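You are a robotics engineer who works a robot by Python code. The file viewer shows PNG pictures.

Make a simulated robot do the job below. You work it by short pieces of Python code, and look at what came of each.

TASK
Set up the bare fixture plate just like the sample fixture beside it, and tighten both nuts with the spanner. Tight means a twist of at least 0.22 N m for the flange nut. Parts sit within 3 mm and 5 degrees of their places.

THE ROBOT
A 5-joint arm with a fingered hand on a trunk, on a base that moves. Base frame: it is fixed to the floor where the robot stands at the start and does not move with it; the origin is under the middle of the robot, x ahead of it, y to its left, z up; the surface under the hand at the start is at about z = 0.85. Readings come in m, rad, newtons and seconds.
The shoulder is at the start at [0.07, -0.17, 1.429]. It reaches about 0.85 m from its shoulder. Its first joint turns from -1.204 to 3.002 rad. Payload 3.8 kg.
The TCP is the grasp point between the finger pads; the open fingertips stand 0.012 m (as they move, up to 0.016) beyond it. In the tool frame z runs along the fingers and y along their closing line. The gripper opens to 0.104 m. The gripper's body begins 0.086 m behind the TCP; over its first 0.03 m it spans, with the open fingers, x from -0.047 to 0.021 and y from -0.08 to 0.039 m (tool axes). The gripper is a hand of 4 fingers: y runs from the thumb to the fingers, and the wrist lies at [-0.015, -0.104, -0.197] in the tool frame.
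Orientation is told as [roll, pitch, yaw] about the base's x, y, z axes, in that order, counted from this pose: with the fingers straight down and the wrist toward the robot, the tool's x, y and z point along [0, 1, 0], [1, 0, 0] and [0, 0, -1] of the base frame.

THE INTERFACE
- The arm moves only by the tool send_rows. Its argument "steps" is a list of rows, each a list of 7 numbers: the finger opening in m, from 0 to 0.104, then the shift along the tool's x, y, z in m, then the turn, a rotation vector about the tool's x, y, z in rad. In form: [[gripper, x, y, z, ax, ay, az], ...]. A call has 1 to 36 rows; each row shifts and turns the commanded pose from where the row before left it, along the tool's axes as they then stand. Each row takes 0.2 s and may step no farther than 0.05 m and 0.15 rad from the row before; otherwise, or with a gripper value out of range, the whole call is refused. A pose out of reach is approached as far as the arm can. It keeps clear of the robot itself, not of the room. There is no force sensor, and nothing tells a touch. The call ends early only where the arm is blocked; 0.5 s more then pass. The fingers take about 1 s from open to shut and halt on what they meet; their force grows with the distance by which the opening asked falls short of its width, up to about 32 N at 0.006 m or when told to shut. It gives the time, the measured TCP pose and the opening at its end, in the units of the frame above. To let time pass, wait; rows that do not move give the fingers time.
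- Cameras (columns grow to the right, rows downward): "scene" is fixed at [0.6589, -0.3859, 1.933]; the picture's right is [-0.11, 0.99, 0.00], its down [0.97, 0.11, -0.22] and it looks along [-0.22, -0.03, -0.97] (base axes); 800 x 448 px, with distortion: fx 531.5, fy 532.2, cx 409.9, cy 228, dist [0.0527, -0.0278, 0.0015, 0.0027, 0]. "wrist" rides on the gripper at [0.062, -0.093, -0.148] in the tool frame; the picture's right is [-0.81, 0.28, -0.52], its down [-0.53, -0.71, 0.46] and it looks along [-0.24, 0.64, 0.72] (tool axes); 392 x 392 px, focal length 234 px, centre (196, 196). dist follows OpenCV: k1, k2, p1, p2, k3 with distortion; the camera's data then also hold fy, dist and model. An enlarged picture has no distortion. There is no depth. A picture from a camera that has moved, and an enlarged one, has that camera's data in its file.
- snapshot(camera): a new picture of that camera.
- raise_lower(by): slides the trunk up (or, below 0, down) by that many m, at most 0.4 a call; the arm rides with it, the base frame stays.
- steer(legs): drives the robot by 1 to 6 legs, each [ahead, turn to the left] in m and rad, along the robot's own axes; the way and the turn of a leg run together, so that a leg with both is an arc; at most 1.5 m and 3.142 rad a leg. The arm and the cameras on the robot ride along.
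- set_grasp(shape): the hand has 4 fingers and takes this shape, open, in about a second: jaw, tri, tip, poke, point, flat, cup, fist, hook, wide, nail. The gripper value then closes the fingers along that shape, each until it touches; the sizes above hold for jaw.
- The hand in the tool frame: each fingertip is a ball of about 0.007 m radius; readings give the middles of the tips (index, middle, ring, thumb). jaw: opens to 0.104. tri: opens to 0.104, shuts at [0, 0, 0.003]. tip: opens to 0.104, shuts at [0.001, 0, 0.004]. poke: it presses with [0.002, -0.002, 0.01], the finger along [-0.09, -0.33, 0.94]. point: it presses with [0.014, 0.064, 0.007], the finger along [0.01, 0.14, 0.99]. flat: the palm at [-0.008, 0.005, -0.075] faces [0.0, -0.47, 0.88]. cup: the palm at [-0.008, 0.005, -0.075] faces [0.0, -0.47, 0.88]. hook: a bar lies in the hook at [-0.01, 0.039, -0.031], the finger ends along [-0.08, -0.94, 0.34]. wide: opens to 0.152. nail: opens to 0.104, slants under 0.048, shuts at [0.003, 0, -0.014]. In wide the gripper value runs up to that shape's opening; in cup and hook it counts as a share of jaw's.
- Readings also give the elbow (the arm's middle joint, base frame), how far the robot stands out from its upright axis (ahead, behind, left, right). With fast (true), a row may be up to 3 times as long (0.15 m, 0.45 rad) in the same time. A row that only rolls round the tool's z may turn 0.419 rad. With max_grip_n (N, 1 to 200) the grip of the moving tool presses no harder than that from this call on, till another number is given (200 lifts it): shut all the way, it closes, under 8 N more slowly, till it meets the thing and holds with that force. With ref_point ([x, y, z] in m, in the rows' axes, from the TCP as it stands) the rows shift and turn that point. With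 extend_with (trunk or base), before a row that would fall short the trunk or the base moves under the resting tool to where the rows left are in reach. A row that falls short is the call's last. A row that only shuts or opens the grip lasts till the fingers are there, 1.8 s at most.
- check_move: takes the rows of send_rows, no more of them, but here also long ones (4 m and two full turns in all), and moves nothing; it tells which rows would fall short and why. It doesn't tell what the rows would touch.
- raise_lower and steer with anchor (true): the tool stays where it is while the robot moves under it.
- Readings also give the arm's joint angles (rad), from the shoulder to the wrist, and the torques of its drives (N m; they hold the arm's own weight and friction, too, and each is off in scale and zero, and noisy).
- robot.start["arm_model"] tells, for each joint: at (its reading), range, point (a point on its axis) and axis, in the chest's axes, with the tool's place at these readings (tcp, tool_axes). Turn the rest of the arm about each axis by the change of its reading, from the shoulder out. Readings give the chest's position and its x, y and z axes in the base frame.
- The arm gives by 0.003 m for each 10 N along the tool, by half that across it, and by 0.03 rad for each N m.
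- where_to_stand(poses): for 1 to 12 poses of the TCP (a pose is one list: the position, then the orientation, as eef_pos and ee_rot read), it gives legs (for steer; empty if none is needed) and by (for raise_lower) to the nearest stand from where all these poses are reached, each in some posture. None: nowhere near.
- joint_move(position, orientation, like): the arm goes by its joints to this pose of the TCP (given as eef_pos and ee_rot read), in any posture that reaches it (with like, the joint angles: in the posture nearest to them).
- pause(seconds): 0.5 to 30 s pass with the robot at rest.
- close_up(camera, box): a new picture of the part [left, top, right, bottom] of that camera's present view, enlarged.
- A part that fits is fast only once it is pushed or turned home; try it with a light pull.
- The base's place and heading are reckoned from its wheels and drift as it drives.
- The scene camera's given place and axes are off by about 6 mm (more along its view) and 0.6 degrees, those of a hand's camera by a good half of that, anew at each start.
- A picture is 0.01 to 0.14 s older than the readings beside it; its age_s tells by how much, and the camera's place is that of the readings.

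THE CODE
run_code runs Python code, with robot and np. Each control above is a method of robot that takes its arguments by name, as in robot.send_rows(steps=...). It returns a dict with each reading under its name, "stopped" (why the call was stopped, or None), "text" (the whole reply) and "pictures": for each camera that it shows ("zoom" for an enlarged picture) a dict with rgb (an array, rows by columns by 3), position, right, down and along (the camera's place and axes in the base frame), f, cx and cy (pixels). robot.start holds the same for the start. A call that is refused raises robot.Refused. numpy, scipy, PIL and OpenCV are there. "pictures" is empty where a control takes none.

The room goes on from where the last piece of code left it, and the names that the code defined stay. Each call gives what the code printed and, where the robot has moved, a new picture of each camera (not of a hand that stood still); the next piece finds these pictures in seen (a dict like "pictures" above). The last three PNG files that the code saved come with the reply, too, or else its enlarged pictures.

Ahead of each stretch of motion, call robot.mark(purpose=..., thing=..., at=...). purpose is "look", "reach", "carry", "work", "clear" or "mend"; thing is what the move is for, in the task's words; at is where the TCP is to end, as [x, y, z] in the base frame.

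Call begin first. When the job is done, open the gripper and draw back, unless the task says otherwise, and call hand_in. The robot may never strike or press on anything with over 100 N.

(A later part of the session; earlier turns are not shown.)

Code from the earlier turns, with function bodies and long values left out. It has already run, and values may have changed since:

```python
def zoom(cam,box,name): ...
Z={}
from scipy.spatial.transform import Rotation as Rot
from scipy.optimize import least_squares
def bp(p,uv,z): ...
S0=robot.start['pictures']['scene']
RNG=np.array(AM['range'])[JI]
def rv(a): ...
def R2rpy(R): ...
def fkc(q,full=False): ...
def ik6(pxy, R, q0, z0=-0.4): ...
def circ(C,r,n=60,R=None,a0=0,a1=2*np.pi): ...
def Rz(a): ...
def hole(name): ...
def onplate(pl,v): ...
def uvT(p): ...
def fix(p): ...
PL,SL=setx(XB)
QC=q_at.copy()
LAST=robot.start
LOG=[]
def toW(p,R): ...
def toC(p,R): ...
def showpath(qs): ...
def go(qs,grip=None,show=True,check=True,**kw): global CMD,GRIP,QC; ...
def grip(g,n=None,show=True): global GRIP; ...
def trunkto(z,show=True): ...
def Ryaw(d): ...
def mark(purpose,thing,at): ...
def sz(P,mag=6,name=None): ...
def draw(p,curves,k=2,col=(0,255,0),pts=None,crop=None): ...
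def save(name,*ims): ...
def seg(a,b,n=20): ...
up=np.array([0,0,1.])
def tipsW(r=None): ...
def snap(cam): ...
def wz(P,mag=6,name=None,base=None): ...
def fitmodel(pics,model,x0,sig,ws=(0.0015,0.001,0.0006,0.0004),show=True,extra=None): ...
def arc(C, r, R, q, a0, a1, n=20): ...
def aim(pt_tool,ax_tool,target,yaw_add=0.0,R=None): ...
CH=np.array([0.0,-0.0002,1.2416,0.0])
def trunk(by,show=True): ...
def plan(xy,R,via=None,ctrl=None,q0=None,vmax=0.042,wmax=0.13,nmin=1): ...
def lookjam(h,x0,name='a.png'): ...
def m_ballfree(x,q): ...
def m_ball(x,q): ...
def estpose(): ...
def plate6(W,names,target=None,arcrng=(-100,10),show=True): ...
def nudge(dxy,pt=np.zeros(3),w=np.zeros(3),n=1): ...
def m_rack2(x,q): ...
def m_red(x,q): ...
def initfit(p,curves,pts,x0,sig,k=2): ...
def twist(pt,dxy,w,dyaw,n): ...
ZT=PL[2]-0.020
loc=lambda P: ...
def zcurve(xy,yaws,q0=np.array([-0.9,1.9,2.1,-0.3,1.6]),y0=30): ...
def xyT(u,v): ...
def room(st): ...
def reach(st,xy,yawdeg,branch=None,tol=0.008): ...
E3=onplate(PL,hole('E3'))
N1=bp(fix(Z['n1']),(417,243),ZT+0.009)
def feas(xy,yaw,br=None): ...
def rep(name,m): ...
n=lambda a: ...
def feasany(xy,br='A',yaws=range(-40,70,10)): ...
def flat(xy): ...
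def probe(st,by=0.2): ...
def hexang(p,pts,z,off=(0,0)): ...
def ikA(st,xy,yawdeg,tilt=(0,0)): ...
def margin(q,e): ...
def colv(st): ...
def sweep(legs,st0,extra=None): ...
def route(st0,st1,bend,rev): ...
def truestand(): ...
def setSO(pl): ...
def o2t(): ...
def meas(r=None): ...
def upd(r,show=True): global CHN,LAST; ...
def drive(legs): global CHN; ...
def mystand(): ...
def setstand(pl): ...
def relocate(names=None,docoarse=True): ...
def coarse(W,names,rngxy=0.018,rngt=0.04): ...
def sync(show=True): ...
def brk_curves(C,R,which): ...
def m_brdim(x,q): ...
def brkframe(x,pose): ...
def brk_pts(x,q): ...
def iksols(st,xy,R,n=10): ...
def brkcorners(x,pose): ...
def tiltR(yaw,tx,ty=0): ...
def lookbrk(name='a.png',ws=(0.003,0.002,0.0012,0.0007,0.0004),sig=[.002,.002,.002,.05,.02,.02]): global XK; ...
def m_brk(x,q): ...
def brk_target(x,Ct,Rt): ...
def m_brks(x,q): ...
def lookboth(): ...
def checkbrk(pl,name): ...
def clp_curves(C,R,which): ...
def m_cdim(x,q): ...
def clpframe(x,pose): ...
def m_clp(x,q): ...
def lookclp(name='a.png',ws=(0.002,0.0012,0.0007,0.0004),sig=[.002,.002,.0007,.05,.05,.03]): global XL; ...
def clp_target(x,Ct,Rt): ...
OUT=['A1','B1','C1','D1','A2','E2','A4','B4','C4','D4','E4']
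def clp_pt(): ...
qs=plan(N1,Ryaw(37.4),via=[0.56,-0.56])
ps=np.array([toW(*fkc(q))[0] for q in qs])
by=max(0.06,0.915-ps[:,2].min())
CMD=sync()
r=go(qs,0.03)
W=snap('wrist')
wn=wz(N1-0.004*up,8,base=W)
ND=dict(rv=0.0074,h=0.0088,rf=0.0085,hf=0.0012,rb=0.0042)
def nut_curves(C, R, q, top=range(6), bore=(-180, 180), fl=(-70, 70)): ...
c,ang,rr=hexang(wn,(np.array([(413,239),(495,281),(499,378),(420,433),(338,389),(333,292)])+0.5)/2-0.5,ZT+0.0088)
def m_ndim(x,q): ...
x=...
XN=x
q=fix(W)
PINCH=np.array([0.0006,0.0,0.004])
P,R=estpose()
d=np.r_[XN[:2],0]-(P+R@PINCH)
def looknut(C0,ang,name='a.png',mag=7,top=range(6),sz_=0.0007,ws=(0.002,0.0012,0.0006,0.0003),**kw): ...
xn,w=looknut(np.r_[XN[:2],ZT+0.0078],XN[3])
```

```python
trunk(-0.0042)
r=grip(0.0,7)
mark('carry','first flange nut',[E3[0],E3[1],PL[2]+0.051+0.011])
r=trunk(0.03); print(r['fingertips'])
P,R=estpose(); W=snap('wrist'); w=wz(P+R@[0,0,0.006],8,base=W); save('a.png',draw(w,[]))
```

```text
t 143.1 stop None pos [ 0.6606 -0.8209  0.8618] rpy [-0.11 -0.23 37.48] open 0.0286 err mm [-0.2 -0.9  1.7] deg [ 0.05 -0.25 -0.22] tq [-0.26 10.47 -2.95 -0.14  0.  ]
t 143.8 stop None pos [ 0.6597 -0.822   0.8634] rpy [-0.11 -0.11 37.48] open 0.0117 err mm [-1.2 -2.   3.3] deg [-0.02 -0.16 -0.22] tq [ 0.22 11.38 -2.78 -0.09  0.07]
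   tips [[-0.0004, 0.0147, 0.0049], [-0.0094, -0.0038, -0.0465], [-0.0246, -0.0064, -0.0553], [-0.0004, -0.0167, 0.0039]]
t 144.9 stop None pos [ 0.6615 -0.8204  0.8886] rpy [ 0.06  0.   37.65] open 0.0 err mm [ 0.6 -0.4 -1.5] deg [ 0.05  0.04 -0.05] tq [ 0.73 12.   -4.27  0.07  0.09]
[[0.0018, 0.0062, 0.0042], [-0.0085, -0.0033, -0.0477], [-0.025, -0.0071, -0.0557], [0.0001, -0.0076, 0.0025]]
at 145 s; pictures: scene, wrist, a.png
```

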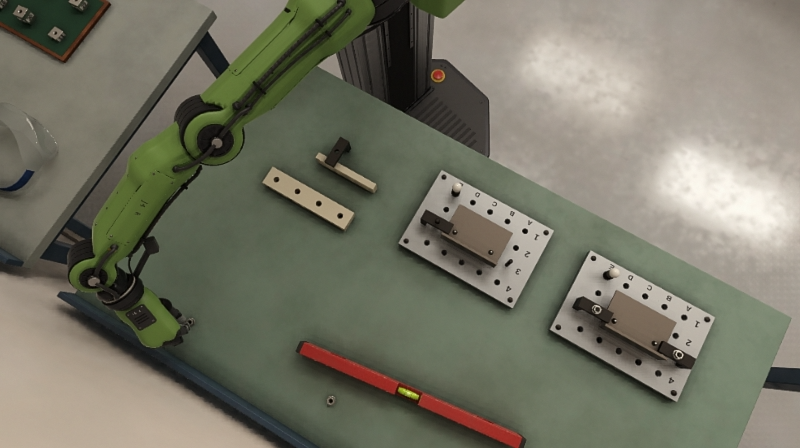

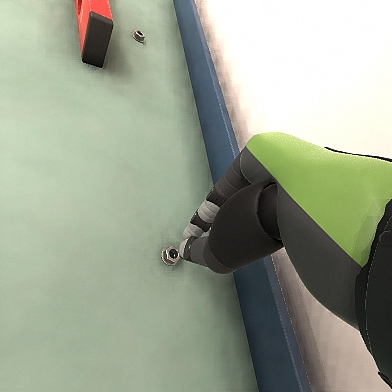

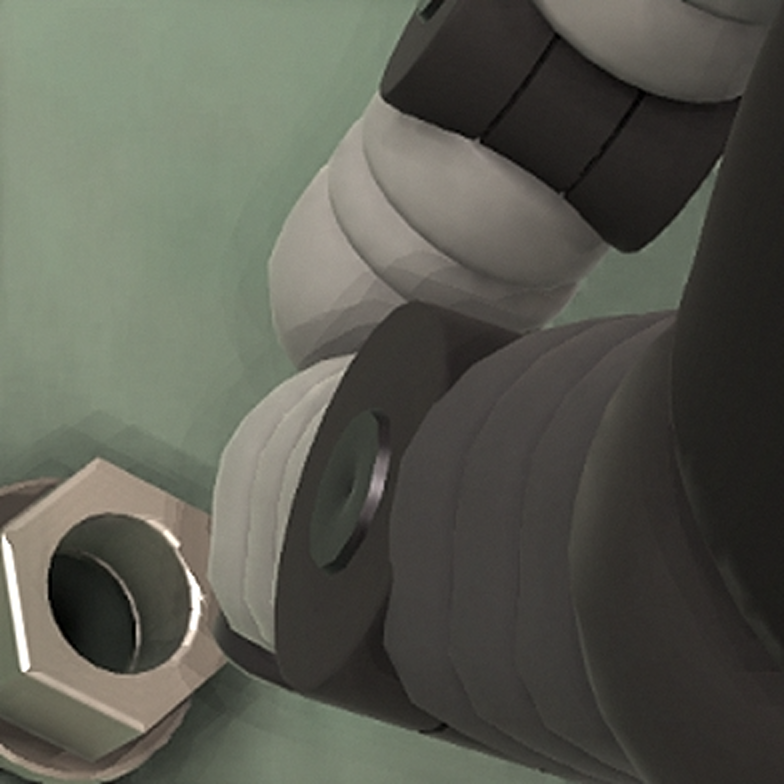

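```python
mark('mend','first flange nut',[xn[0],xn[1],0.845])
r=upd(robot.set_grasp(shape='nail')); GRIP=0.104; print(r['fingertips'])
r=grip(0.027)
P,R=estpose(); W=snap('wrist'); w=wz(P+R@[0,0,0.004],3.5,base=W); save('b.png',draw(w,[tipsW()]))
xn,w=looknut(xn[:3],xn[3],top=[1,2,3],bore=(-100,100))
```

```text
t 145.8 stop None pos [ 0.6614 -0.8211  0.8898] rpy [ 0.06  0.   37.65] open 0.0923 err mm [ 0.5 -1.  -0.3] deg [ 0.05  0.04 -0.05] tq [ 0.41 12.35 -3.97 -0.02  0.06]
[[0.0004, 0.0535, 0.0045], [-0.0086, -0.0041, -0.0471], [-0.025, -0.0071, -0.0557], [0.0007, -0.0581, 0.001]]
t 147.8 stop None pos [ 0.6614 -0.8209  0.8898] rpy [ 0.06  0.   37.65] open 0.0273 err mm [ 0.5 -0.9 -0.3] deg [ 0.05  0.04 -0.05] tq [ 0.42 11.95 -3.96 -0.02  0.07]
   tips [[0.0022, 0.0178, -0.0141], [-0.0091, -0.0048, -0.0485], [-0.025, -0.0071, -0.0557], [0.0025, -0.021, -0.0161]]
fit [ 0.6608 -0.8211  0.8566  0.2162] sd [0.0003 0.     0.0006 0.0237] n 64 med 0.61
nut top in tool mm [-0.53 -0.65 33.43] angle 12.4 hand yaw 37.6
at 148 s; pictures: scene, wrist, b.png, a.png
```

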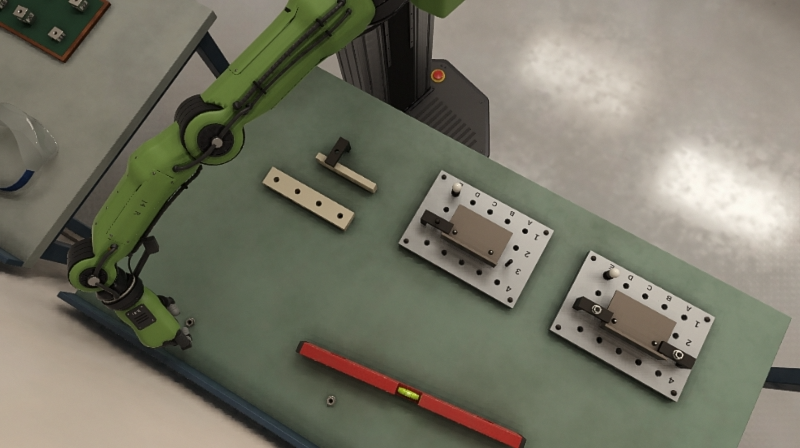

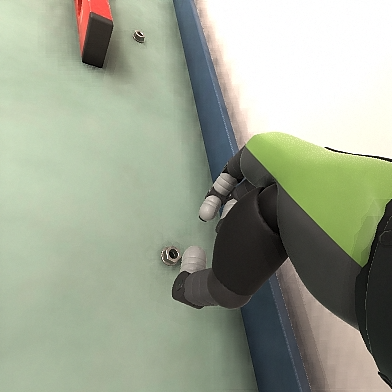

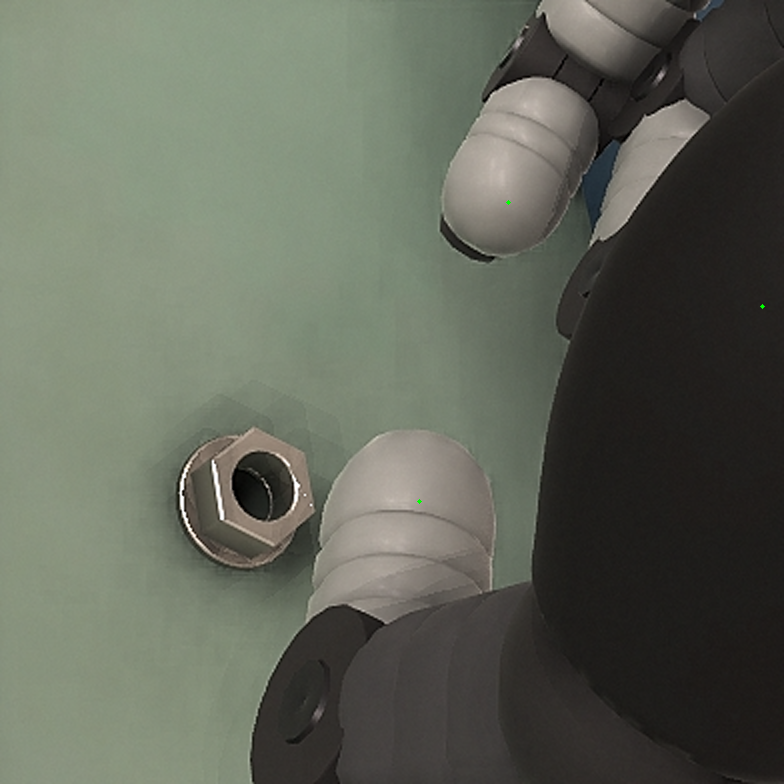

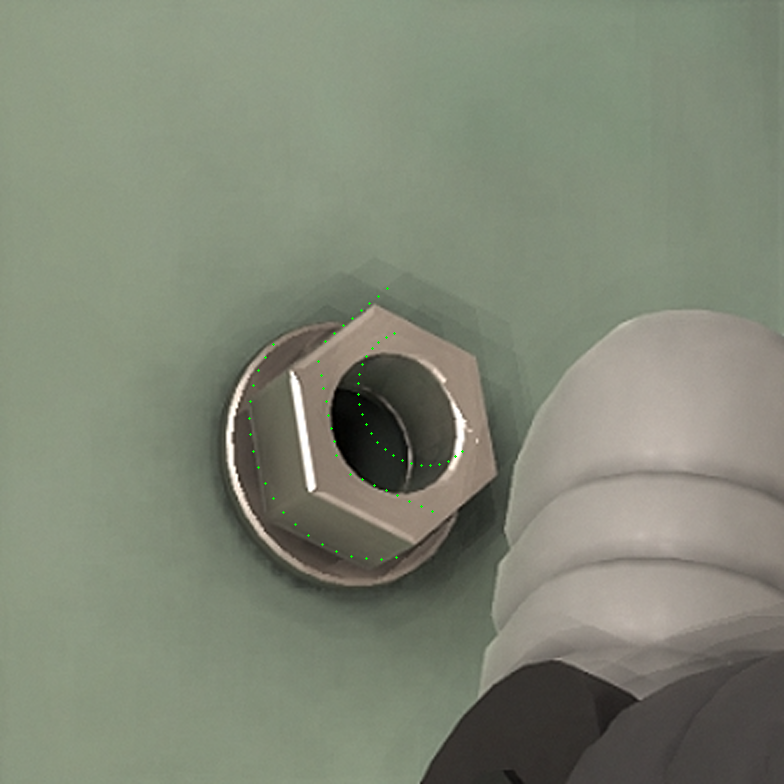

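```python
c,ang,rr=hexang(w,(np.array([(375,305),(475,357),(497,470),(415,545),(312,492),(293,372)])+0.5)/2-0.5,ZT+0.0075); print(c,ang,rr)
xn,w=looknut(c,np.radians(ang),ws=(0.0006,0.0003))
NP=np.array([0.0024,-0.0014,-0.015])
P,R=estpose(); d=xn[:3]-(P+R@NP); print(d*1e3)
dz=nudge(d,NP,n=1)
P,R=toW(*CMD); trunk(xn[2]-0.0078+0.0100-(P+R@NP)[2])
xn,w=looknut(xn[:3],xn[3],name='b.png',top=[0,1,2,5],ws=(0.0015,0.001,0.0006,0.0003),mag=5,fl=(-70,10)); print(LAST['fingertips'])
```

```text
[ 0.658  -0.8218  0.8573] 10.904659151562642 0.007458836513598209
fit [ 0.6579 -0.8218  0.8574  0.1808] sd [0.0002 0.     0.0004 0.0123] n 96 med 0.32
nut top in tool mm [ 0.68 -3.36 32.65] angle 10.4 hand yaw 37.6
[ -0.5241  -2.5217 -47.6472]
t 148.4 stop None pos [ 0.6604 -0.8235  0.8965] rpy [ 0.06 -0.11 37.65] open 0.0281 err mm [ 0.1 -1.   1.3] deg [ 0.12 -0.06 -0.05] tq [ 0.65 12.34 -4.01  0.03  0.1 ]
t 149.6 stop None pos [ 0.6609 -0.8235  0.8455] rpy [ 0.06  0.   37.65] open 0.0281 err mm [ 0.6 -0.9  0.9] deg [ 0.05  0.04 -0.05] tq [ 0.22 11.61 -3.76 -0.13  0.02]
fit [ 0.6591 -0.8214  0.8557  0.1746] sd [0.0003 0.0001 0.0004 0.0183] n 80 med 0.6
nut top in tool mm [  2.    -0.27 -10.89] angle 10.0 hand yaw 37.6
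[[0.0021, 0.0218, -0.0142], [-0.0087, -0.004, -0.0466], [-0.0253, -0.0068, -0.0557], [0.0018, -0.0219, -0.0144]]
at 150 s; pictures: scene, wrist, a.png, b.png
```

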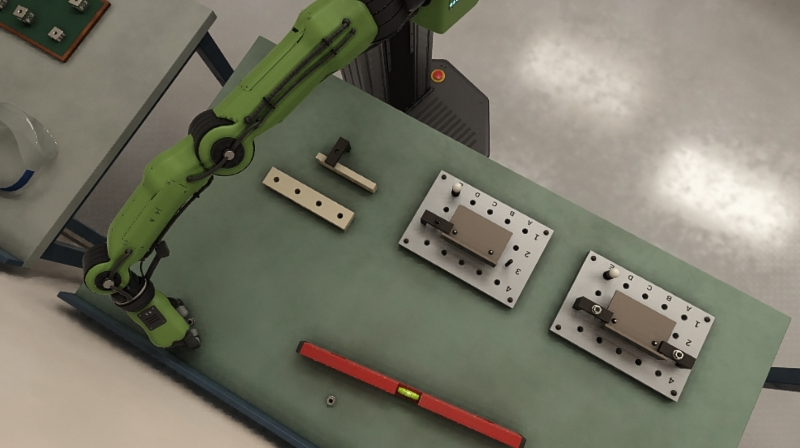

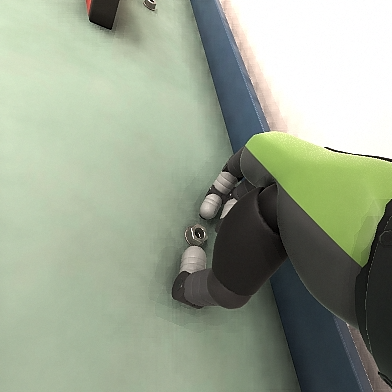

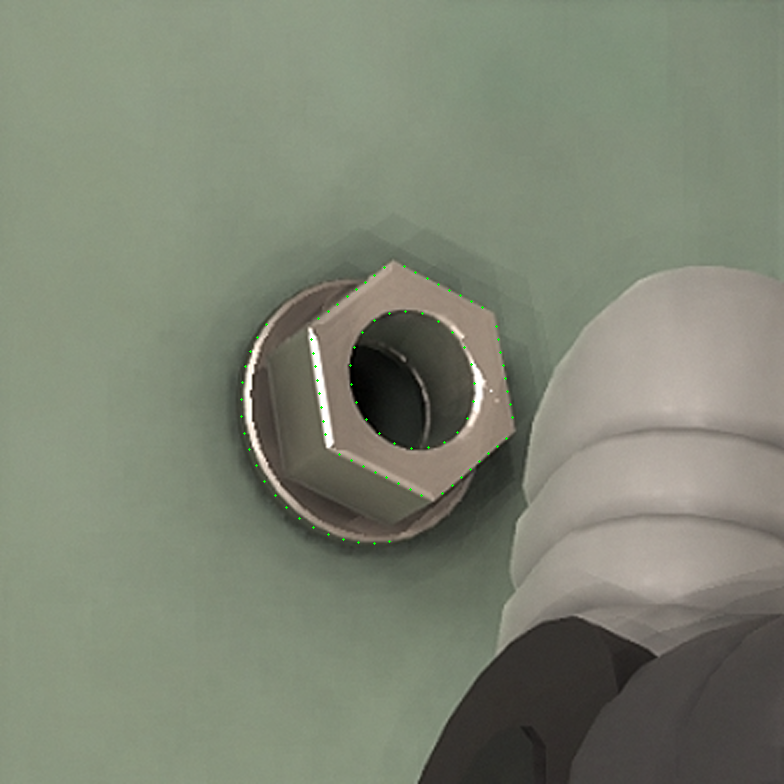

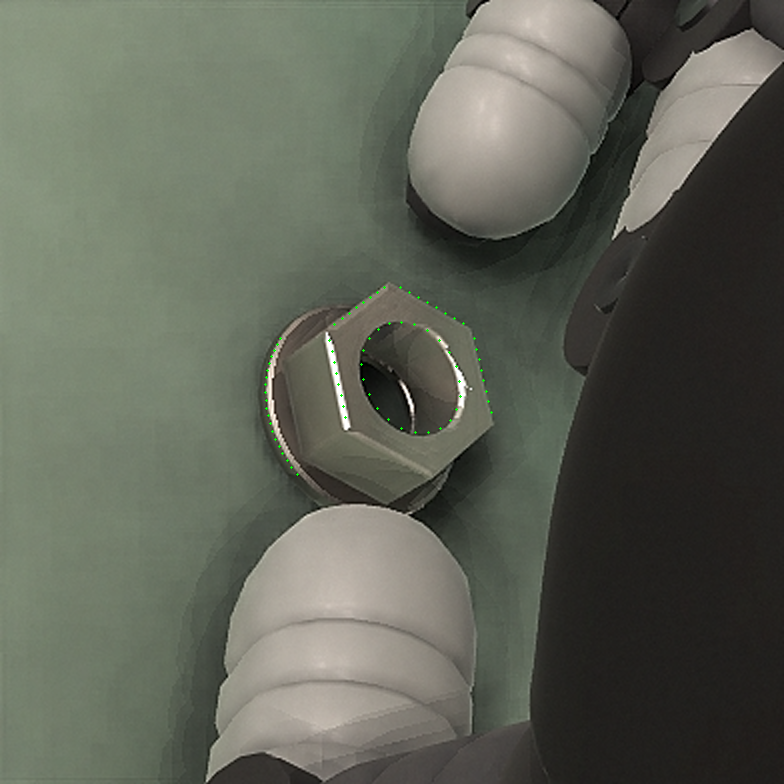

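```python
trunk(-0.002)
r=grip(0.0,5)
P,R=estpose(); W=snap('wrist'); w=wz(P+R@[0.002,0,-0.012],6,base=W); save('a.png',draw(w,[tipsW()]))
```

```text
t 150.2 stop None pos [ 0.661  -0.8235  0.8436] rpy [ 0.06 -0.11 37.65] open 0.0283 err mm [ 0.7 -0.9  1. ] deg [ 0.12 -0.06 -0.05] tq [ 0.76 11.04 -3.69 -0.04  0.03]
t 151.1 stop None pos [ 0.6606 -0.8224  0.843 ] rpy [ 0.06 -0.11 37.65] open 0.0129 err mm [0.3 0.1 0.4] deg [ 0.12 -0.06 -0.05] tq [ 0.08 10.8  -3.58  0.13  0.06]
   tips [[0.0034, 0.0129, -0.0131], [-0.0087, -0.004, -0.0466], [-0.0253, -0.0068, -0.0557], [0.0021, -0.0155, -0.0135]]
at 151 s; pictures: scene, wrist, a.png
```

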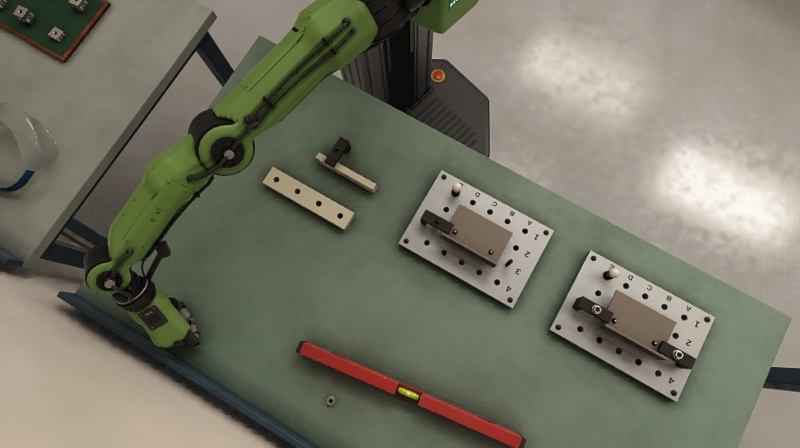

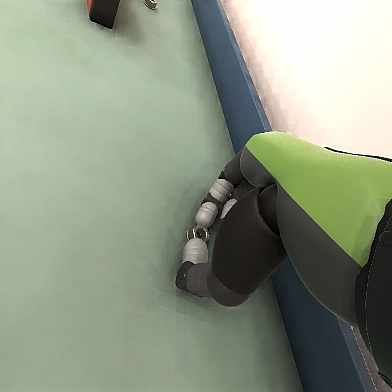

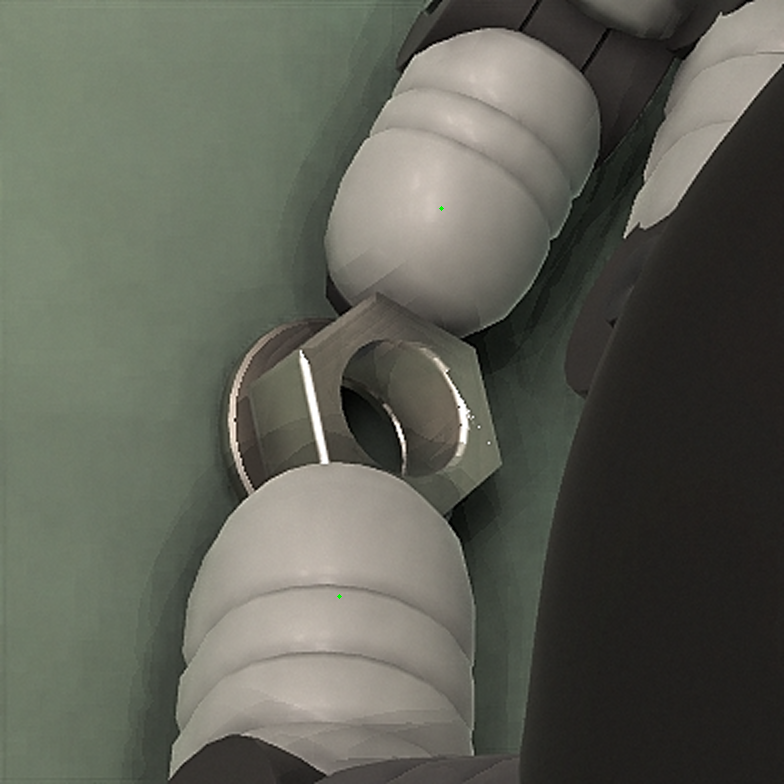

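```python
mark('carry','first flange nut',[E3[0],E3[1],PL[2]+0.051-0.006])
r=trunk(0.012); print(r['fingertips'])
RN0=np.array([[1,0,0],[0,-1,0],[0,0,-1.]])   # nut axes in the tool frame (x through a corner)
def nutframe(x,pose):
    P,R=pose; return P+R@x[:3],R@rv(x[3:6])@RN0
def m_nut(x,q):
    C,R=nutframe(x,q['pose']); c=nut_curves(C,R,q,top=[5,4,3,0],bore=(-200,-10),fl=(-75,-8)); V=circ(C,ND['rv'],6,R)
    c[3]=c[3][:5]
    return c+[seg(V[0]-0.0006*R[:,2],V[0]-0.0055*R[:,2],6),seg(V[5]-0.0006*R[:,2],V[5]-0.0055*R[:,2],6)]
P,R=estpose(); W=snap('wrist'); w=wz(P+R@[0.002,0,-0.012],8,base=W)
XU=np.array([0.0028,-0.0015,-0.0143,0,0,-0.03])
save('a.png',draw(w,m_nut(XU,fix(w))))
```

```text
t 152.0 stop None pos [ 0.6619 -0.8243  0.8536] rpy [ 0.23 -0.06 37.71] open 0.0104 err mm [ 1.6 -1.7 -1. ] deg [0.22 0.09 0.01] tq [ 0.33 12.49 -4.28  0.07  0.08]
[[0.0039, 0.012, -0.0141], [-0.009, -0.0044, -0.0538], [-0.0255, -0.007, -0.0626], [0.0032, -0.0153, -0.0153]]
at 152 s; pictures: scene, wrist, a.png
```

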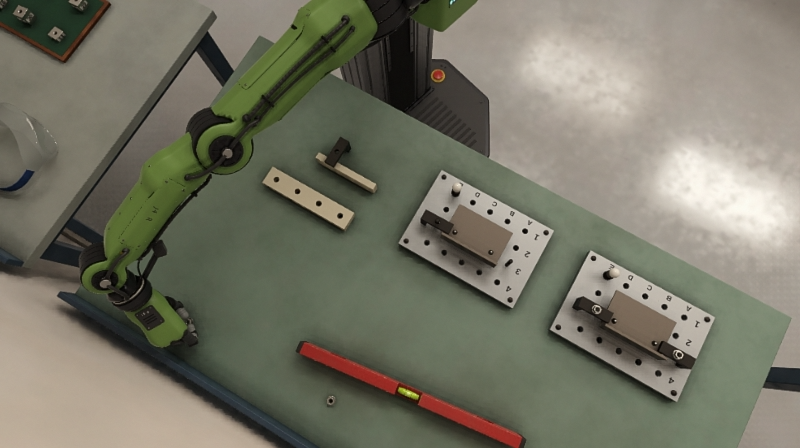

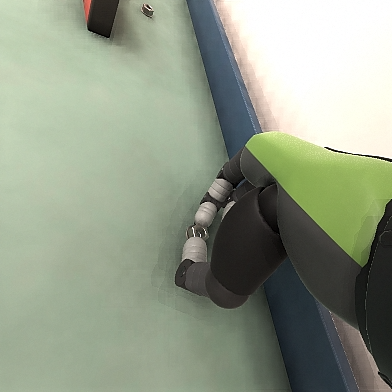

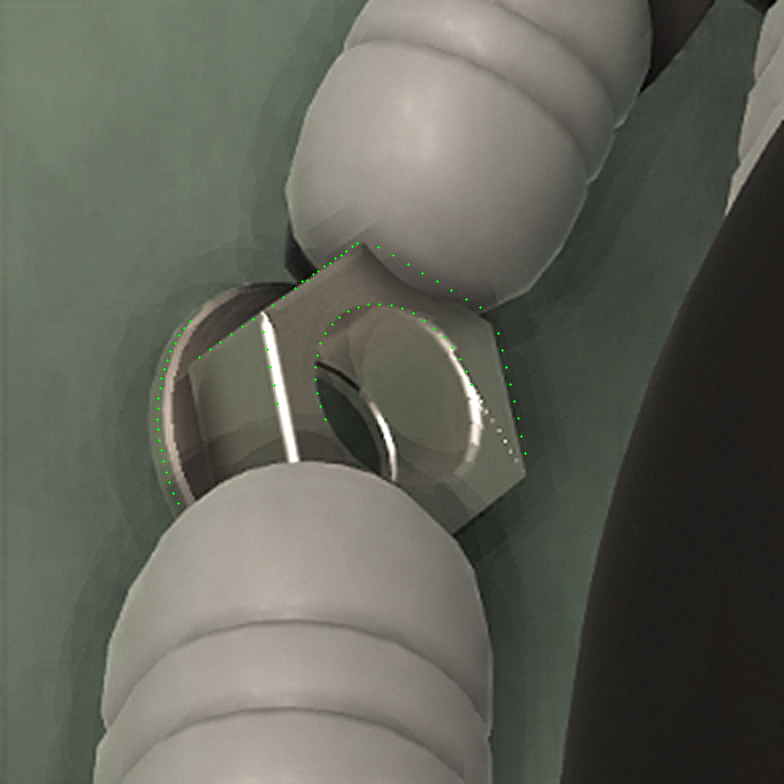

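```python
def lookheld(name='a.png',ws=(0.0008,0.0005,0.0003),sig=[.001,.001,.0004,.05,.05,.08]):
    global XU
    P,R=estpose(); W=snap('wrist'); w=wz(P+R@(XU[:3]+[0,0,0.003]),8,base=W)
    XU=fitmodel([w],m_nut,XU,sig,ws=ws); C,R=nutframe(XU,w['pose']); print('in hand deg',np.degrees(XU[3:]).round(1),'axis',R[:,2],'bottom',C-ND['h']*R[:,2])
    save(name,draw(w,m_nut(XU,fix(w)))); return C,R,W,w
ND['h']=0.0082
C,R,W,w=lookheld()
def nut_pt(): return XU[:3]+rv(XU[3:6])@RN0@[0,0,-ND['h']], rv(XU[3:6])@RN0[:,2]
pn,an=nut_pt()
for yw in(165,160,150,140,120,100,80,60,50,40):
    xy,Rr=aim(pn,an,E3,R=Ryaw(yw)); pc,Rc=toC(np.r_[xy,1],Rr); q,z,e=ik6(pc[:2],Rc,np.array([-0.95,2.1,1.9,0.2,1.2])); print(yw,q.round(2),round(z,4),round(e,4))
```

```text
fit [ 0.003  -0.0017 -0.0145  0.0316  0.0128 -0.0149] sd [0.0001 0.0002 0.0003 0.0145 0.0085 0.01  ] n 91 med 0.31
in hand deg [ 1.8  0.7 -0.9] axis [0.0344 0.0057 0.9994] bottom [ 0.6573 -0.8219  0.8606]
165 [-1.05  2.38  1.69  0.87  0.56] -0.3466 0.0
160 [-1.02  2.34  1.71  0.83  0.62] -0.3437 0.0
150 [-0.98  2.26  1.76  0.74  0.74] -0.3433 0.0
140 [-0.95  2.18  1.8   0.63  0.84] -0.3479 0.0
120 [-0.92  2.03  1.9   0.37  1.03] -0.3636 0.0
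100 [-0.9   1.9   2.01  0.07  1.21] -0.3773 0.0
80 [-0.88  1.81  2.14 -0.26  1.41] -0.3805 0.0
60 [-0.88  1.82  2.28 -0.62  1.69] -0.3686 0.0
50 [-0.9   1.91  2.34 -0.8   1.91] -0.3591 0.0
40 [-0.98  2.07  2.39 -0.96  2.22] -0.3559 0.0
at 152 s; pictures: a.png
```

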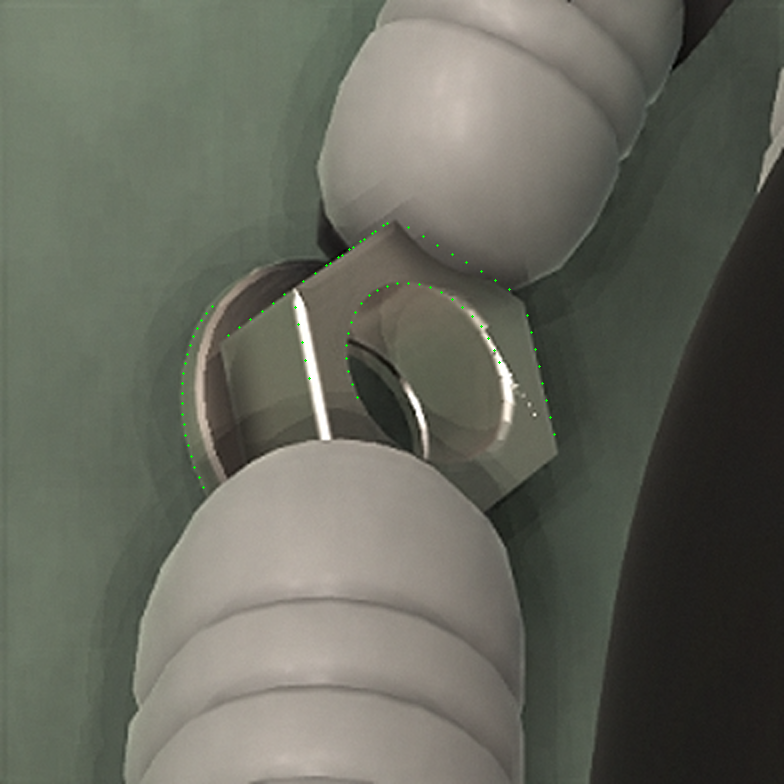

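```python
def twist_ik(Xc,pt,yawrel,q0,R0=np.eye(3),wx=1.0):
    """chest-frame point Xc held by tool point pt at given yaw; least tilt (wx weights tilt of the closing line)"""
    Rn=Ryaw(yawrel)@R0
    def f(q):
        p,R=fkc(q); w=Rot.from_matrix(Rn.T@R).as_rotvec(); return np.r_[(p+R@pt-Xc)*100,w[2]*20,w[0]*wx,w[1]]
    s=least_squares(f,np.clip(q0,RNG[:,0]+1e-4,RNG[:,1]-1e-4),bounds=(RNG[:,0],RNG[:,1]),max_nfev=60)
    p,R=fkc(s.x); return s.x,np.degrees(Rot.from_matrix(Rn.T@R).as_rotvec()),np.linalg.norm(p+R@pt-Xc)
for xy in((0.378,-0.309),(0.35,-0.309),(0.33,-0.309),(0.33,-0.28),(0.31,-0.27)):
    ys=[109,100,85,70,55,40,25,11]; zs=[]
    for y in ys:
        R=Ryaw(y); q,z,e=ik6(np.array(xy)-(R@pn)[:2],R,np.array([-0.95,2.0,2.0,0.1,1.2])); zs.append(z+(R@pn)[2] if e<1e-4 else np.nan)
    z0=(np.nanmax(zs)+np.nanmin(zs))/2; q=np.array([-0.95,2.1,1.8,0.6,0.8]); out=[]
    for y in ys:
        q,w,e=twist_ik(np.r_[xy,z0],pn,y,q); out.append((y,w[:2].round(1).tolist(),round(float(e)*1e3,1)))
    print(xy,round(z0,3),out)
```

```text
(0.378, -0.309) -0.359 [(109, [2.8, -0.4], 0.0), (100, [3.5, -1.0], 0.0), (85, [2.8, -1.5], 0.0), (70, [0.1, -0.1], 0.0), (55, [-2.8, 4.5], 0.1), (40, [-3.5, 12.4], 0.3), (25, [-0.7, 21.9], 0.5), (11, [5.3, 30.5], 0.7)]
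(0.35, -0.309) -0.385 [(109, [2.0, -0.2], 0.0), (100, [3.0, -0.7], 0.0), (85, [2.7, -1.3], 0.1), (70, [0.4, -0.3], 0.0), (55, [-2.4, 4.0], 0.1), (40, [-2.8, 11.6], 0.3), (25, [0.2, 20.7], 0.5), (11, [5.9, 28.8], 0.7)]
(0.33, -0.309) -0.401 [(109, [1.2, -3.1], 0.0), (100, [2.7, -0.6], 0.0), (85, [2.7, -1.3], 0.1), (70, [0.6, -0.6], 0.0), (55, [-2.0, 3.6], 0.1), (40, [-2.1, 11.2], 0.3), (25, [1.2, 20.0], 0.6), (11, [6.7, 27.6], 0.8)]
(0.33, -0.28) -0.381 [(109, [1.1, -0.2], 0.0), (100, [1.7, -0.6], 0.0), (85, [0.7, -0.5], 0.0), (70, [-1.7, 2.1], 0.1), (55, [-3.4, 8.1], 0.2), (40, [-2.4, 16.6], 0.5), (25, [2.0, 25.7], 0.7), (11, [8.8, 33.3], 0.8)]
(0.31, -0.27) -0.385 [(109, [-0.9, 0.3], 0.0), (100, [-0.5, 0.2], 0.0), (85, [-1.6, 1.3], 0.0), (70, [-3.6, 5.0], 0.1), (55, [-4.4, 11.8], 0.3), (40, [-2.2, 20.6], 0.5), (25, [3.3, 29.4], 0.7), (11, [10.9, 36.5], 0.8)]
at 152 s; pictures: none, as the robot has not moved
```

```python
import inspect
print(robot.check_move(steps=[[0,0,0,-0.02,0,0,0]])['text'])
E3=onplate(PL,hole('E3')); A3=onplate(PL,hole('A3')); print(E3,A3,CH)
pn,an=nut_pt(); print(pn,an,XU)
Ec=toC(E3,np.eye(3))[0]; print(Ec)
# exact upright twist: z as a function of yaw
q=QC.copy()
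for yr in range(-30,125,10):
    R=Ryaw(yr); q,z,e=ik6((Ec-R@pn)[:2],R,q if yr>-30 else np.array([-0.9,1.7,0.9,0.0,2.2]))
    print(yr,round(z,4),round(e,5),q.round(2))
```

```text
every row is in reach
fingertips at the last pose, as now bent (base frame): [[0.693, -0.801, 0.888], [0.689, -0.822, 0.929], [0.697, -0.836, 0.937], [0.673, -0.819, 0.89]]
[ 0.4079 -0.3611  0.8698] [ 0.4712 -0.2141  0.8698] [-0.0702 -0.4604  1.1516  0.8905]
[ 0.0031 -0.002  -0.0063] [-0.0126  0.0317 -0.9994] [ 0.003  -0.0017 -0.0145  0.0316  0.0128 -0.0149]
[ 0.3779 -0.3091 -0.2818]
-30 -0.3806 0.02391 [-1.15  2.25  2.36 -1.12  2.7 ]
-20 -0.3836 0.0 [-1.15  2.31  2.34 -1.05  2.61]
-10 -0.3644 0.0 [-0.99  2.09  2.35 -0.9   2.23]
0 -0.3661 0.0 [-0.93  1.95  2.31 -0.74  1.95]
10 -0.3729 0.0 [-0.9   1.88  2.25 -0.57  1.74]
20 -0.3787 0.0 [-0.89  1.85  2.19 -0.4   1.58]
30 -0.3814 0.0 [-0.9   1.87  2.12 -0.23  1.45]
40 -0.3809 0.0 [-0.9   1.9   2.06 -0.07  1.34]
50 -0.3774 0.0 [-0.91  1.95  2.    0.09  1.24]
60 -0.3718 0.0 [-0.92  2.01  1.95  0.23  1.15]
70 -0.365 0.0 [-0.93  2.07  1.9   0.37  1.05]
80 -0.358 0.0 [-0.95  2.14  1.85  0.5   0.95]
90 -0.3524 0.0 [-0.97  2.21  1.8   0.62  0.85]
100 -0.3499 0.0 [-1.    2.29  1.76  0.72  0.74]
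110 -0.3527 0.0 [-1.05  2.37  1.71  0.8   0.62]
120 -0.3628 0.0 [-1.11  2.45  1.67  0.85  0.49]
at 152 s; pictures: scene, wrist
```

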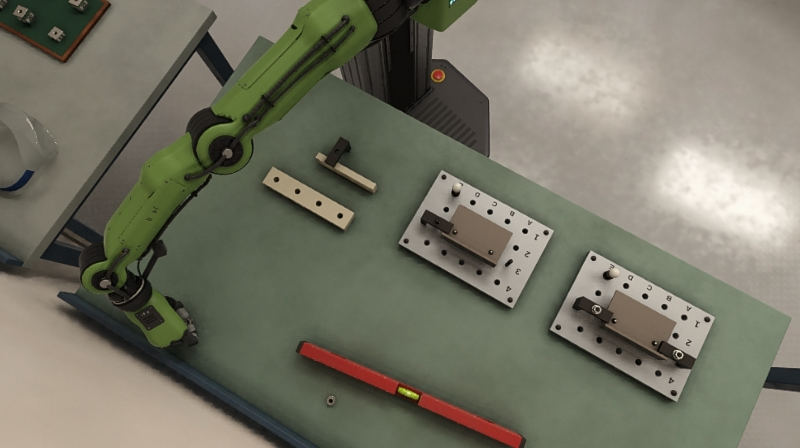

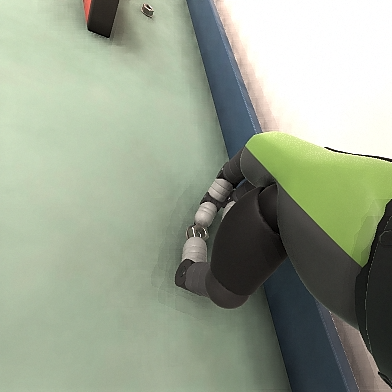

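```python
for dz in [-0.01,-0.03,-0.05,-0.08,-0.12,-0.2,0.03,0.05,0.1]:
    print(dz, robot.check_move(steps=[[0,0,0,dz,0,0,0]])['text'][:420].replace('\n',' | '))
print([ (l.get('time'),round(l['chest position'][2],4)) for l in LOG if 'chest position' in l][-60:])
```

```text
-0.01 every row is in reach | fingertips at the last pose, as now bent (base frame): [[0.693, -0.801, 0.878], [0.689, -0.822, 0.919], [0.697, -0.836, 0.927], [0.673, -0.819, 0.88]]
-0.03 would fall short: row 1 (row 1: the arm is stretched; short by 0.011 m and 0.0 rad; no clear posture reaches the last pose from here; with extend_with the robot looks for a place from which the rows are in reach) | fingertips at the last pose, as now bent (base frame): [[0.693, -0.801, 0.898], [0.689, -0.822, 0.939], [0.697, -0.836, 0.947], [0.673, -0.819, 0.9]]
-0.05 would fall short: row 1 (row 1: the arm is stretched; short by 0.031 m and 0.0 rad; the last pose is in reach with the trunk moved by 0.05 m; with extend_with the robot looks for a place from which the rows are in reach) | fingertips at the last pose, as now bent (base frame): [[0.693, -0.801, 0.918], [0.689, -0.822, 0.959], [0.697, -0.836, 0.967], [0.673, -0.819, 0.92]]
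-0.08 would fall short: row 1 (row 1: the arm is stretched; short by 0.06 m and 0.0 rad; no clear posture reaches the last pose from here; with extend_with the robot looks for a place from which the rows are in reach) | fingertips at the last pose, as now bent (base frame): [[0.693, -0.801, 0.948], [0.689, -0.822, 0.989], [0.697, -0.836, 0.997], [0.673, -0.819, 0.95]]
-0.12 would fall short: row 1 (row 1: the arm is stretched; short by 0.1 m and 0.0 rad; no clear posture reaches the last pose from here; with extend_with the robot looks for a place from which the rows are in reach) | fingertips at the last pose, as now bent (base frame): [[0.693, -0.801, 0.988], [0.689, -0.822, 1.029], [0.697, -0.836, 1.037], [0.673, -0.819, 0.99]]
-0.2 would fall short: row 1 (row 1: the arm is stretched; short by 0.181 m and 0.0 rad; another posture of the arm reaches the last pose; with extend_with the robot looks for a place from which the rows are in reach) | fingertips at the last pose, as now bent (base frame): [[0.693, -0.801, 1.068], [0.689, -0.822, 1.109], [0.697, -0.836, 1.117], [0.673, -0.819, 1.07]]
0.03 would fall short: row 1 (row 1: the arm is stretched; short by 0.02 m and 0.0 rad; no clear posture reaches the last pose from here; with extend_with the robot looks for a place from which the rows are in reach) | fingertips at the last pose, as now bent (base frame): [[0.693, -0.801, 0.838], [0.689, -0.821, 0.879], [0.697, -0.836, 0.887], [0.673, -0.819, 0.84]]
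0.05 would fall short: row 1 (row 1: the arm is stretched; short by 0.04 m and 0.0 rad; the last pose is in reach with the trunk moved by -0.05 m; with extend_with the robot looks for a place from which the rows are in reach) | fingertips at the last pose, as now bent (base frame): [[0.693, -0.801, 0.818], [0.689, -0.821, 0.859], [0.697, -0.836, 0.867], [0.673, -0.819, 0.82]]
0.1 would fall short: row 1 (row 1: the arm is stretched; short by 0.09 m and 0.0 rad; the last pose is in reach with the trunk moved by -0.1 m; with extend_with the robot looks for a place from which the rows are in reach) | fingertips at the last pose, as now bent (base frame): [[0.693, -0.801, 0.768], [0.689, -0.821, 0.809], [0.697, -0.836, 0.817], [0.673, -0.819, 0.77]]
[(52.2, 1.308), (53.5, 1.3649), (56.2, 1.3671), (57.8, 1.2701), (59.3, 1.2701), (61.0, 1.3648), (64.3, 1.3649), (66.2, 1.2386), (67.1, 1.2386), (67.8, 1.2258), (68.3, 1.2258), (69.5, 1.2259), (70.3, 1.229), (70.9, 1.229), (71.2, 1.2291), (71.9, 1.2239), (72.8, 1.2155), (74.1, 1.2155), (76.7, 1.4035), (84.7, 1.4041), (88.7, 1.4053), (90.1, 1.3341), (92.4, 1.3341), (93.4, 1.3645), (95.3, 1.3645), (99.9, 1.364), (101.4, 1.3641), (103.1, 1.3602), (105.6, 1.1906), (106.5, 1.1909), (107.4, 1.1819), (109.2, 1.1819), (112.9, 1.4618), (114.2, 1.462), (118.2, 1.4615), (119.4, 1.4134), (121.3, 1.4134), (122.3, 1.4597), (125.8, 1.46), (126.7, 1.4598), (128.9, 1.2908), (129.4, 1.2905), (130.2, 1.2837), (131.1, 1.2664), (132.4, 1.2665), (133.7, 1.3259), (134.6, 1.3259), (139.3, 1.3299), (140.1, 1.3299), (142.5, 1.1682), (143.1, 1.164), (143.8, 1.164), (144.9, 1.192), (145.8, 1.192), (147.8, 1.192), (148.4, 1.192), (149.6, 1.1398), (150.2, 1.1399), (151.1, 1.1399), (152.0, 1.1486)]
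at 152 s; pictures: scene, wrist
```

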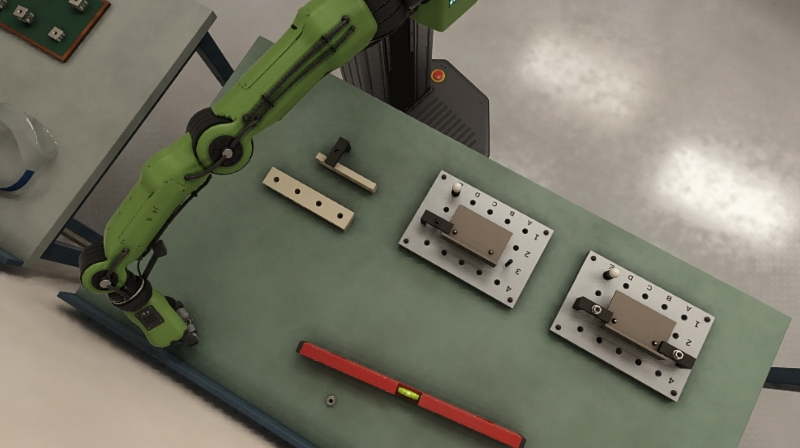

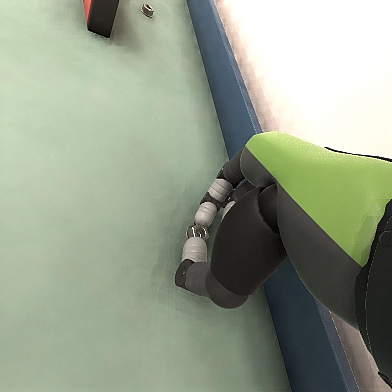

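```python
xy,Rt=aim(pn,an,E3,R=Ryaw(158))
qs=plan(xy,Rt,via=np.array([0.56,-0.56])); showpath(qs[::2]+[qs[-1]]); print(len(qs))
print(np.degrees(R2rpy(Rt)))
```

```text
   [ 0.658 -0.814  0.839] [ 0.  -0.  39.5] [-0.92  1.47  0.34  1.11  1.63]
   [ 0.649 -0.781  0.8  ] [ 0.1 -0.1 46.5] [-0.92  1.45  0.5   1.02  1.52]
   [ 0.634 -0.731  0.769] [ 0.2 -0.3 57.2] [-0.93  1.46  0.68  0.96  1.38]
   [ 0.612 -0.671  0.749] [ 0.2 -0.6 70.7] [-0.96  1.5   0.87  0.91  1.23]
   [ 0.584 -0.607  0.742] [ 0.2 -0.9 85.9] [-1.    1.59  1.05  0.88  1.09]
   [ 0.551 -0.545  0.743] [  0.1  -1.2 101.9] [-1.04  1.71  1.22  0.86  0.96]
   [ 0.516 -0.487  0.75 ] [ -0.   -1.4 117.6] [-1.06  1.85  1.37  0.84  0.85]
   [ 0.479 -0.437  0.762] [ -0.2  -1.6 132. ] [-1.08  2.    1.5   0.82  0.76]
   [ 0.447 -0.398  0.778] [ -0.5  -1.7 144.3] [-1.06  2.14  1.6   0.81  0.7 ]
   [ 0.421 -0.371  0.796] [ -0.6  -1.8 153.3] [-1.04  2.26  1.68  0.81  0.66]
   [ 0.407 -0.357  0.808] [ -0.7  -1.8 158. ] [-1.01  2.32  1.72  0.81  0.65]
   [ 0.407 -0.357  0.808] [ -0.7  -1.8 158. ] [-1.01  2.32  1.72  0.81  0.65]
21
[ -0.7212  -1.8169 158.0114]
at 152 s; pictures: none, as the robot has not moved
```

```python
mark('carry','first flange nut',[E3[0],E3[1],0.914])
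trunk(0.18)
CMD=sync()
qs=plan(xy,Rt,via=np.array([0.56,-0.56]))
go(qs)
print(toW(*CMD)[0], LAST['chest position'],CH)
for dz in [-0.05,0.05]:
    print(dz, robot.check_move(steps=[[0,0,0,dz,0,0,0]])['text'][:100])
```

```text
t 154.6 stop None pos [ 0.6617 -0.8223  1.0334] rpy [ 0.11 -0.06 37.71] open 0.0111 err mm [ 1.4  0.2 -1.2] deg [0.13 0.02 0.01] tq [ 0.59 12.55 -4.37  0.06  0.11]
sync d mm [-0.26 -0.26  0.15] deg [ 0.017 -0.005 -0.033] [1. 1. 1.]
t 159.3 stop None pos [ 0.407  -0.3569  0.9884] rpy [ -0.69  -1.83 157.97] open 0.0112 err mm [-0.   0.4 -0.1] deg [-0.03  0.03 -0.04] tq [10.66  4.95 -1.42  0.68  0.03]
[ 0.407  -0.3573  0.9885] [-0.0538, -0.4683, 1.33] [-0.0702 -0.4604  1.3316  0.8905]
-0.05 would fall short: row 1 (row 1: the arm can't take that pose from this posture; short by 0.049 m and
0.05 would fall short: row 1 (row 1: the arm can't take that pose from this posture; short by 0.047 m and
at 159 s; pictures: scene, wrist
```

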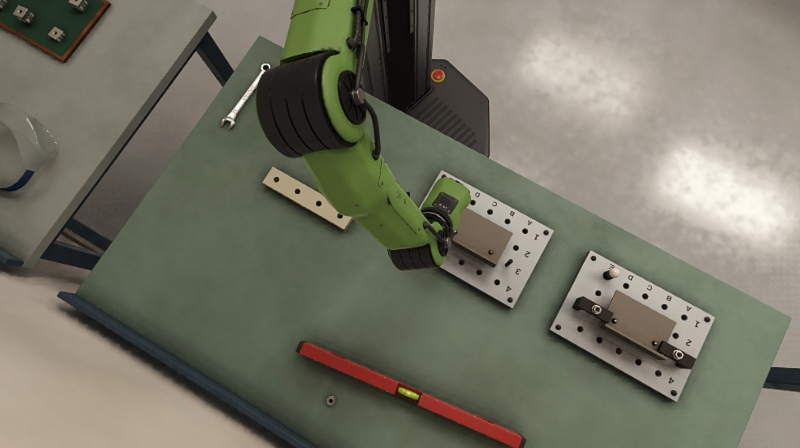

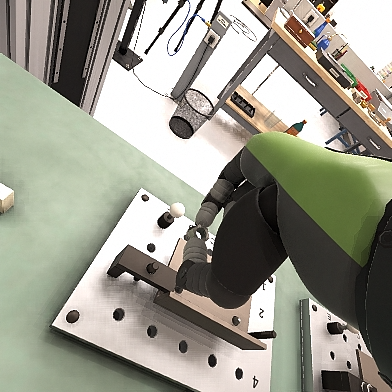

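```python
for dz in [-0.002,-0.004,-0.008,-0.015,-0.03,0.002,0.004,0.008,0.015,0.03]:
    print(dz, robot.check_move(steps=[[0,0,0,dz,0,0,0]])['text'][:160].replace('\n',' | '))
C,R,W,w=lookheld('a.png')
F_,Rp=plate6(W,OUT)
print(F_('E3'))
p=wz(F_('E3')+0.045*up,6,'b.png',base=W)
```

```text
-0.002 every row is in reach | fingertips at the last pose, as now bent (base frame): [[0.409, -0.352, 1.005], [0.429, -0.347, 1.046], [0.437, -0.333, 1.052], [0.435, -0
-0.004 every row is in reach | fingertips at the last pose, as now bent (base frame): [[0.409, -0.352, 1.007], [0.429, -0.347, 1.048], [0.437, -0.333, 1.054], [0.435, -0
-0.008 would fall short: row 1 (row 1: the arm can't take that pose from this posture; short by 0.007 m and 0.0 rad; the last pose is in reach with the trunk moved by 
-0.015 would fall short: row 1 (row 1: the arm can't take that pose from this posture; short by 0.013 m and 0.0 rad; the last pose is in reach with the trunk moved by 
-0.03 would fall short: row 1 (row 1: the arm can't take that pose from this posture; short by 0.028 m and 0.0 rad; no clear posture reaches the last pose from here; 
0.002 every row is in reach | fingertips at the last pose, as now bent (base frame): [[0.409, -0.352, 1.001], [0.428, -0.347, 1.042], [0.437, -0.333, 1.048], [0.434, -0
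0.004 every row is in reach | fingertips at the last pose, as now bent (base frame): [[0.409, -0.352, 0.999], [0.428, -0.347, 1.04], [0.437, -0.333, 1.046], [0.434, -0.
0.008 would fall short: row 1 (row 1: the arm can't take that pose from this posture; short by 0.006 m and 0.0 rad; no clear posture reaches the last pose from here; 
0.015 would fall short: row 1 (row 1: the arm can't take that pose from this posture; short by 0.012 m and 0.0 rad; no clear posture reaches the last pose from here; 
0.03 would fall short: row 1 (row 1: the arm can't take that pose from this posture; short by 0.027 m and 0.0 rad; no clear posture reaches the last pose from here; 
fit [ 0.0024 -0.0022 -0.0146  0.0276 -0.0077 -0.02  ] sd [0.0001 0.0002 0.0003 0.0162 0.0094 0.0107] n 91 med 0.37
in hand deg [ 1.6 -0.4 -1.1] axis [-0.0033 -0.0202  0.9998] bottom [ 0.4086 -0.3604  0.9947]
plate6 mm/mrad [ 2.59  1.42  0.59 -0.02  0.08  1.85] ['E2', 'A4', 'B4', 'C4', 'E4'] rms 0.14
[ 0.4106 -0.3597  0.8704]
at 159 s; pictures: scene, wrist, a.png, b.png
```

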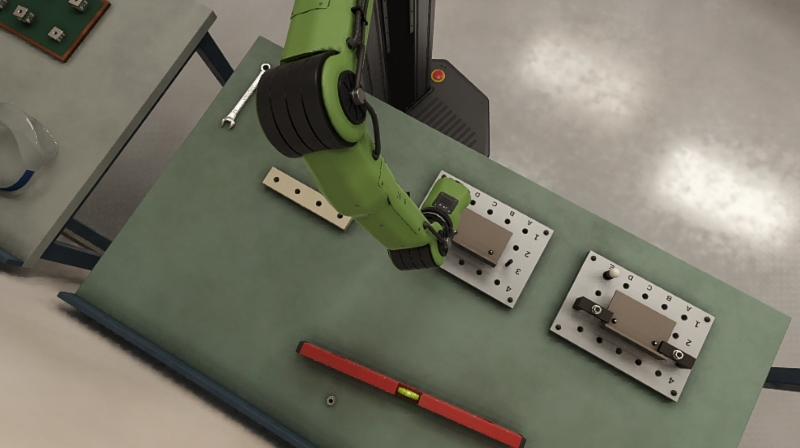

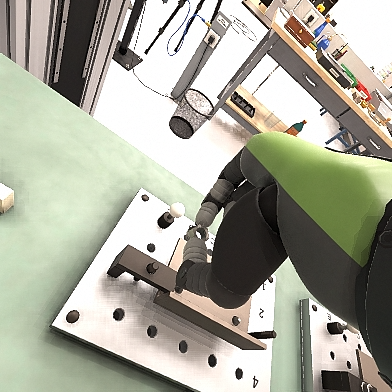

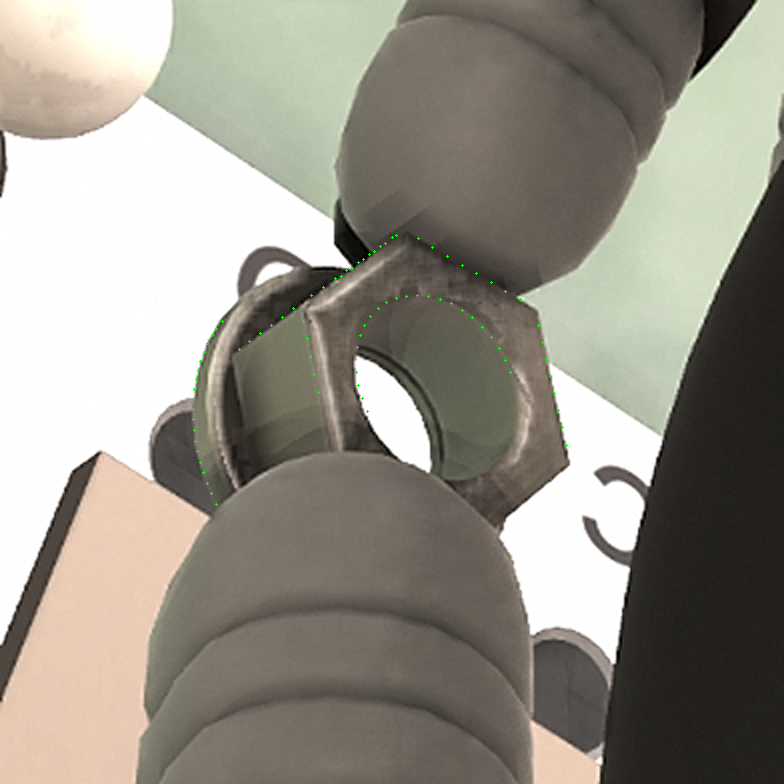

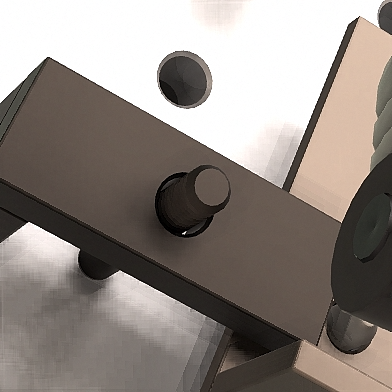

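```python
pn,an=nut_pt()
Cb=C-ND['h']*R[:,2]; d=F_('E3')-Cb; print(d)
dz=nudge(d[:2],pn); print('dz',dz)
trunk(F_('E3')[2]+0.051+0.008-Cb[2]-dz)
C,R,W,w=lookheld('a.png')
F_,Rp=plate6(W,OUT)
print(F_('E3'))
q=fix(w)
p=wz(F_('E3')+0.055*up,6,base=W); q=fix(p)
T=F_('E3')+0.051*Rp[:,2]
save('b.png',draw(p,[circ(T,0.003,24,Rp),circ(T-0.001*up,0.004,24,Rp),circ(T-0.011*up,0.004,24,Rp)]+nut_curves(C,R,q)))
```

```text
[ 0.0021  0.0007 -0.1244]
t 159.9 stop None pos [ 0.4095 -0.356   0.99  ] rpy [ -0.69  -1.95 157.91] open 0.0112 err mm [ 0.4  0.7 -0.2] deg [ 0.02  0.13 -0.1 ] tq [10.79  5.11 -1.48  0.68  0.04]
dz 0.0017338430781005387
t 161.2 stop None pos [ 0.4088 -0.3566  0.9237] rpy [ -0.69  -1.83 157.91] open 0.0112 err mm [-0.3  0.   0.6] deg [-0.02  0.03 -0.1 ] tq [10.63  4.88 -1.15  0.48  0.04]
fit [ 0.0024 -0.0024 -0.0148  0.0019  0.0069 -0.0098] sd [0.0001 0.0002 0.0003 0.0146 0.008  0.0102] n 91 med 0.28
in hand deg [ 0.1  0.4 -0.6] axis [ 0.0259 -0.016   0.9995] bottom [ 0.4105 -0.3599  0.9297]
plate6 mm/mrad [ 1.75  1.95 -0.04 -0.43  0.2   2.12] ['E2', 'A4', 'B4', 'C4', 'D4', 'E4'] rms 0.17
[ 0.4098 -0.3592  0.8698]
at 161 s; pictures: scene, wrist, a.png, b.png
```

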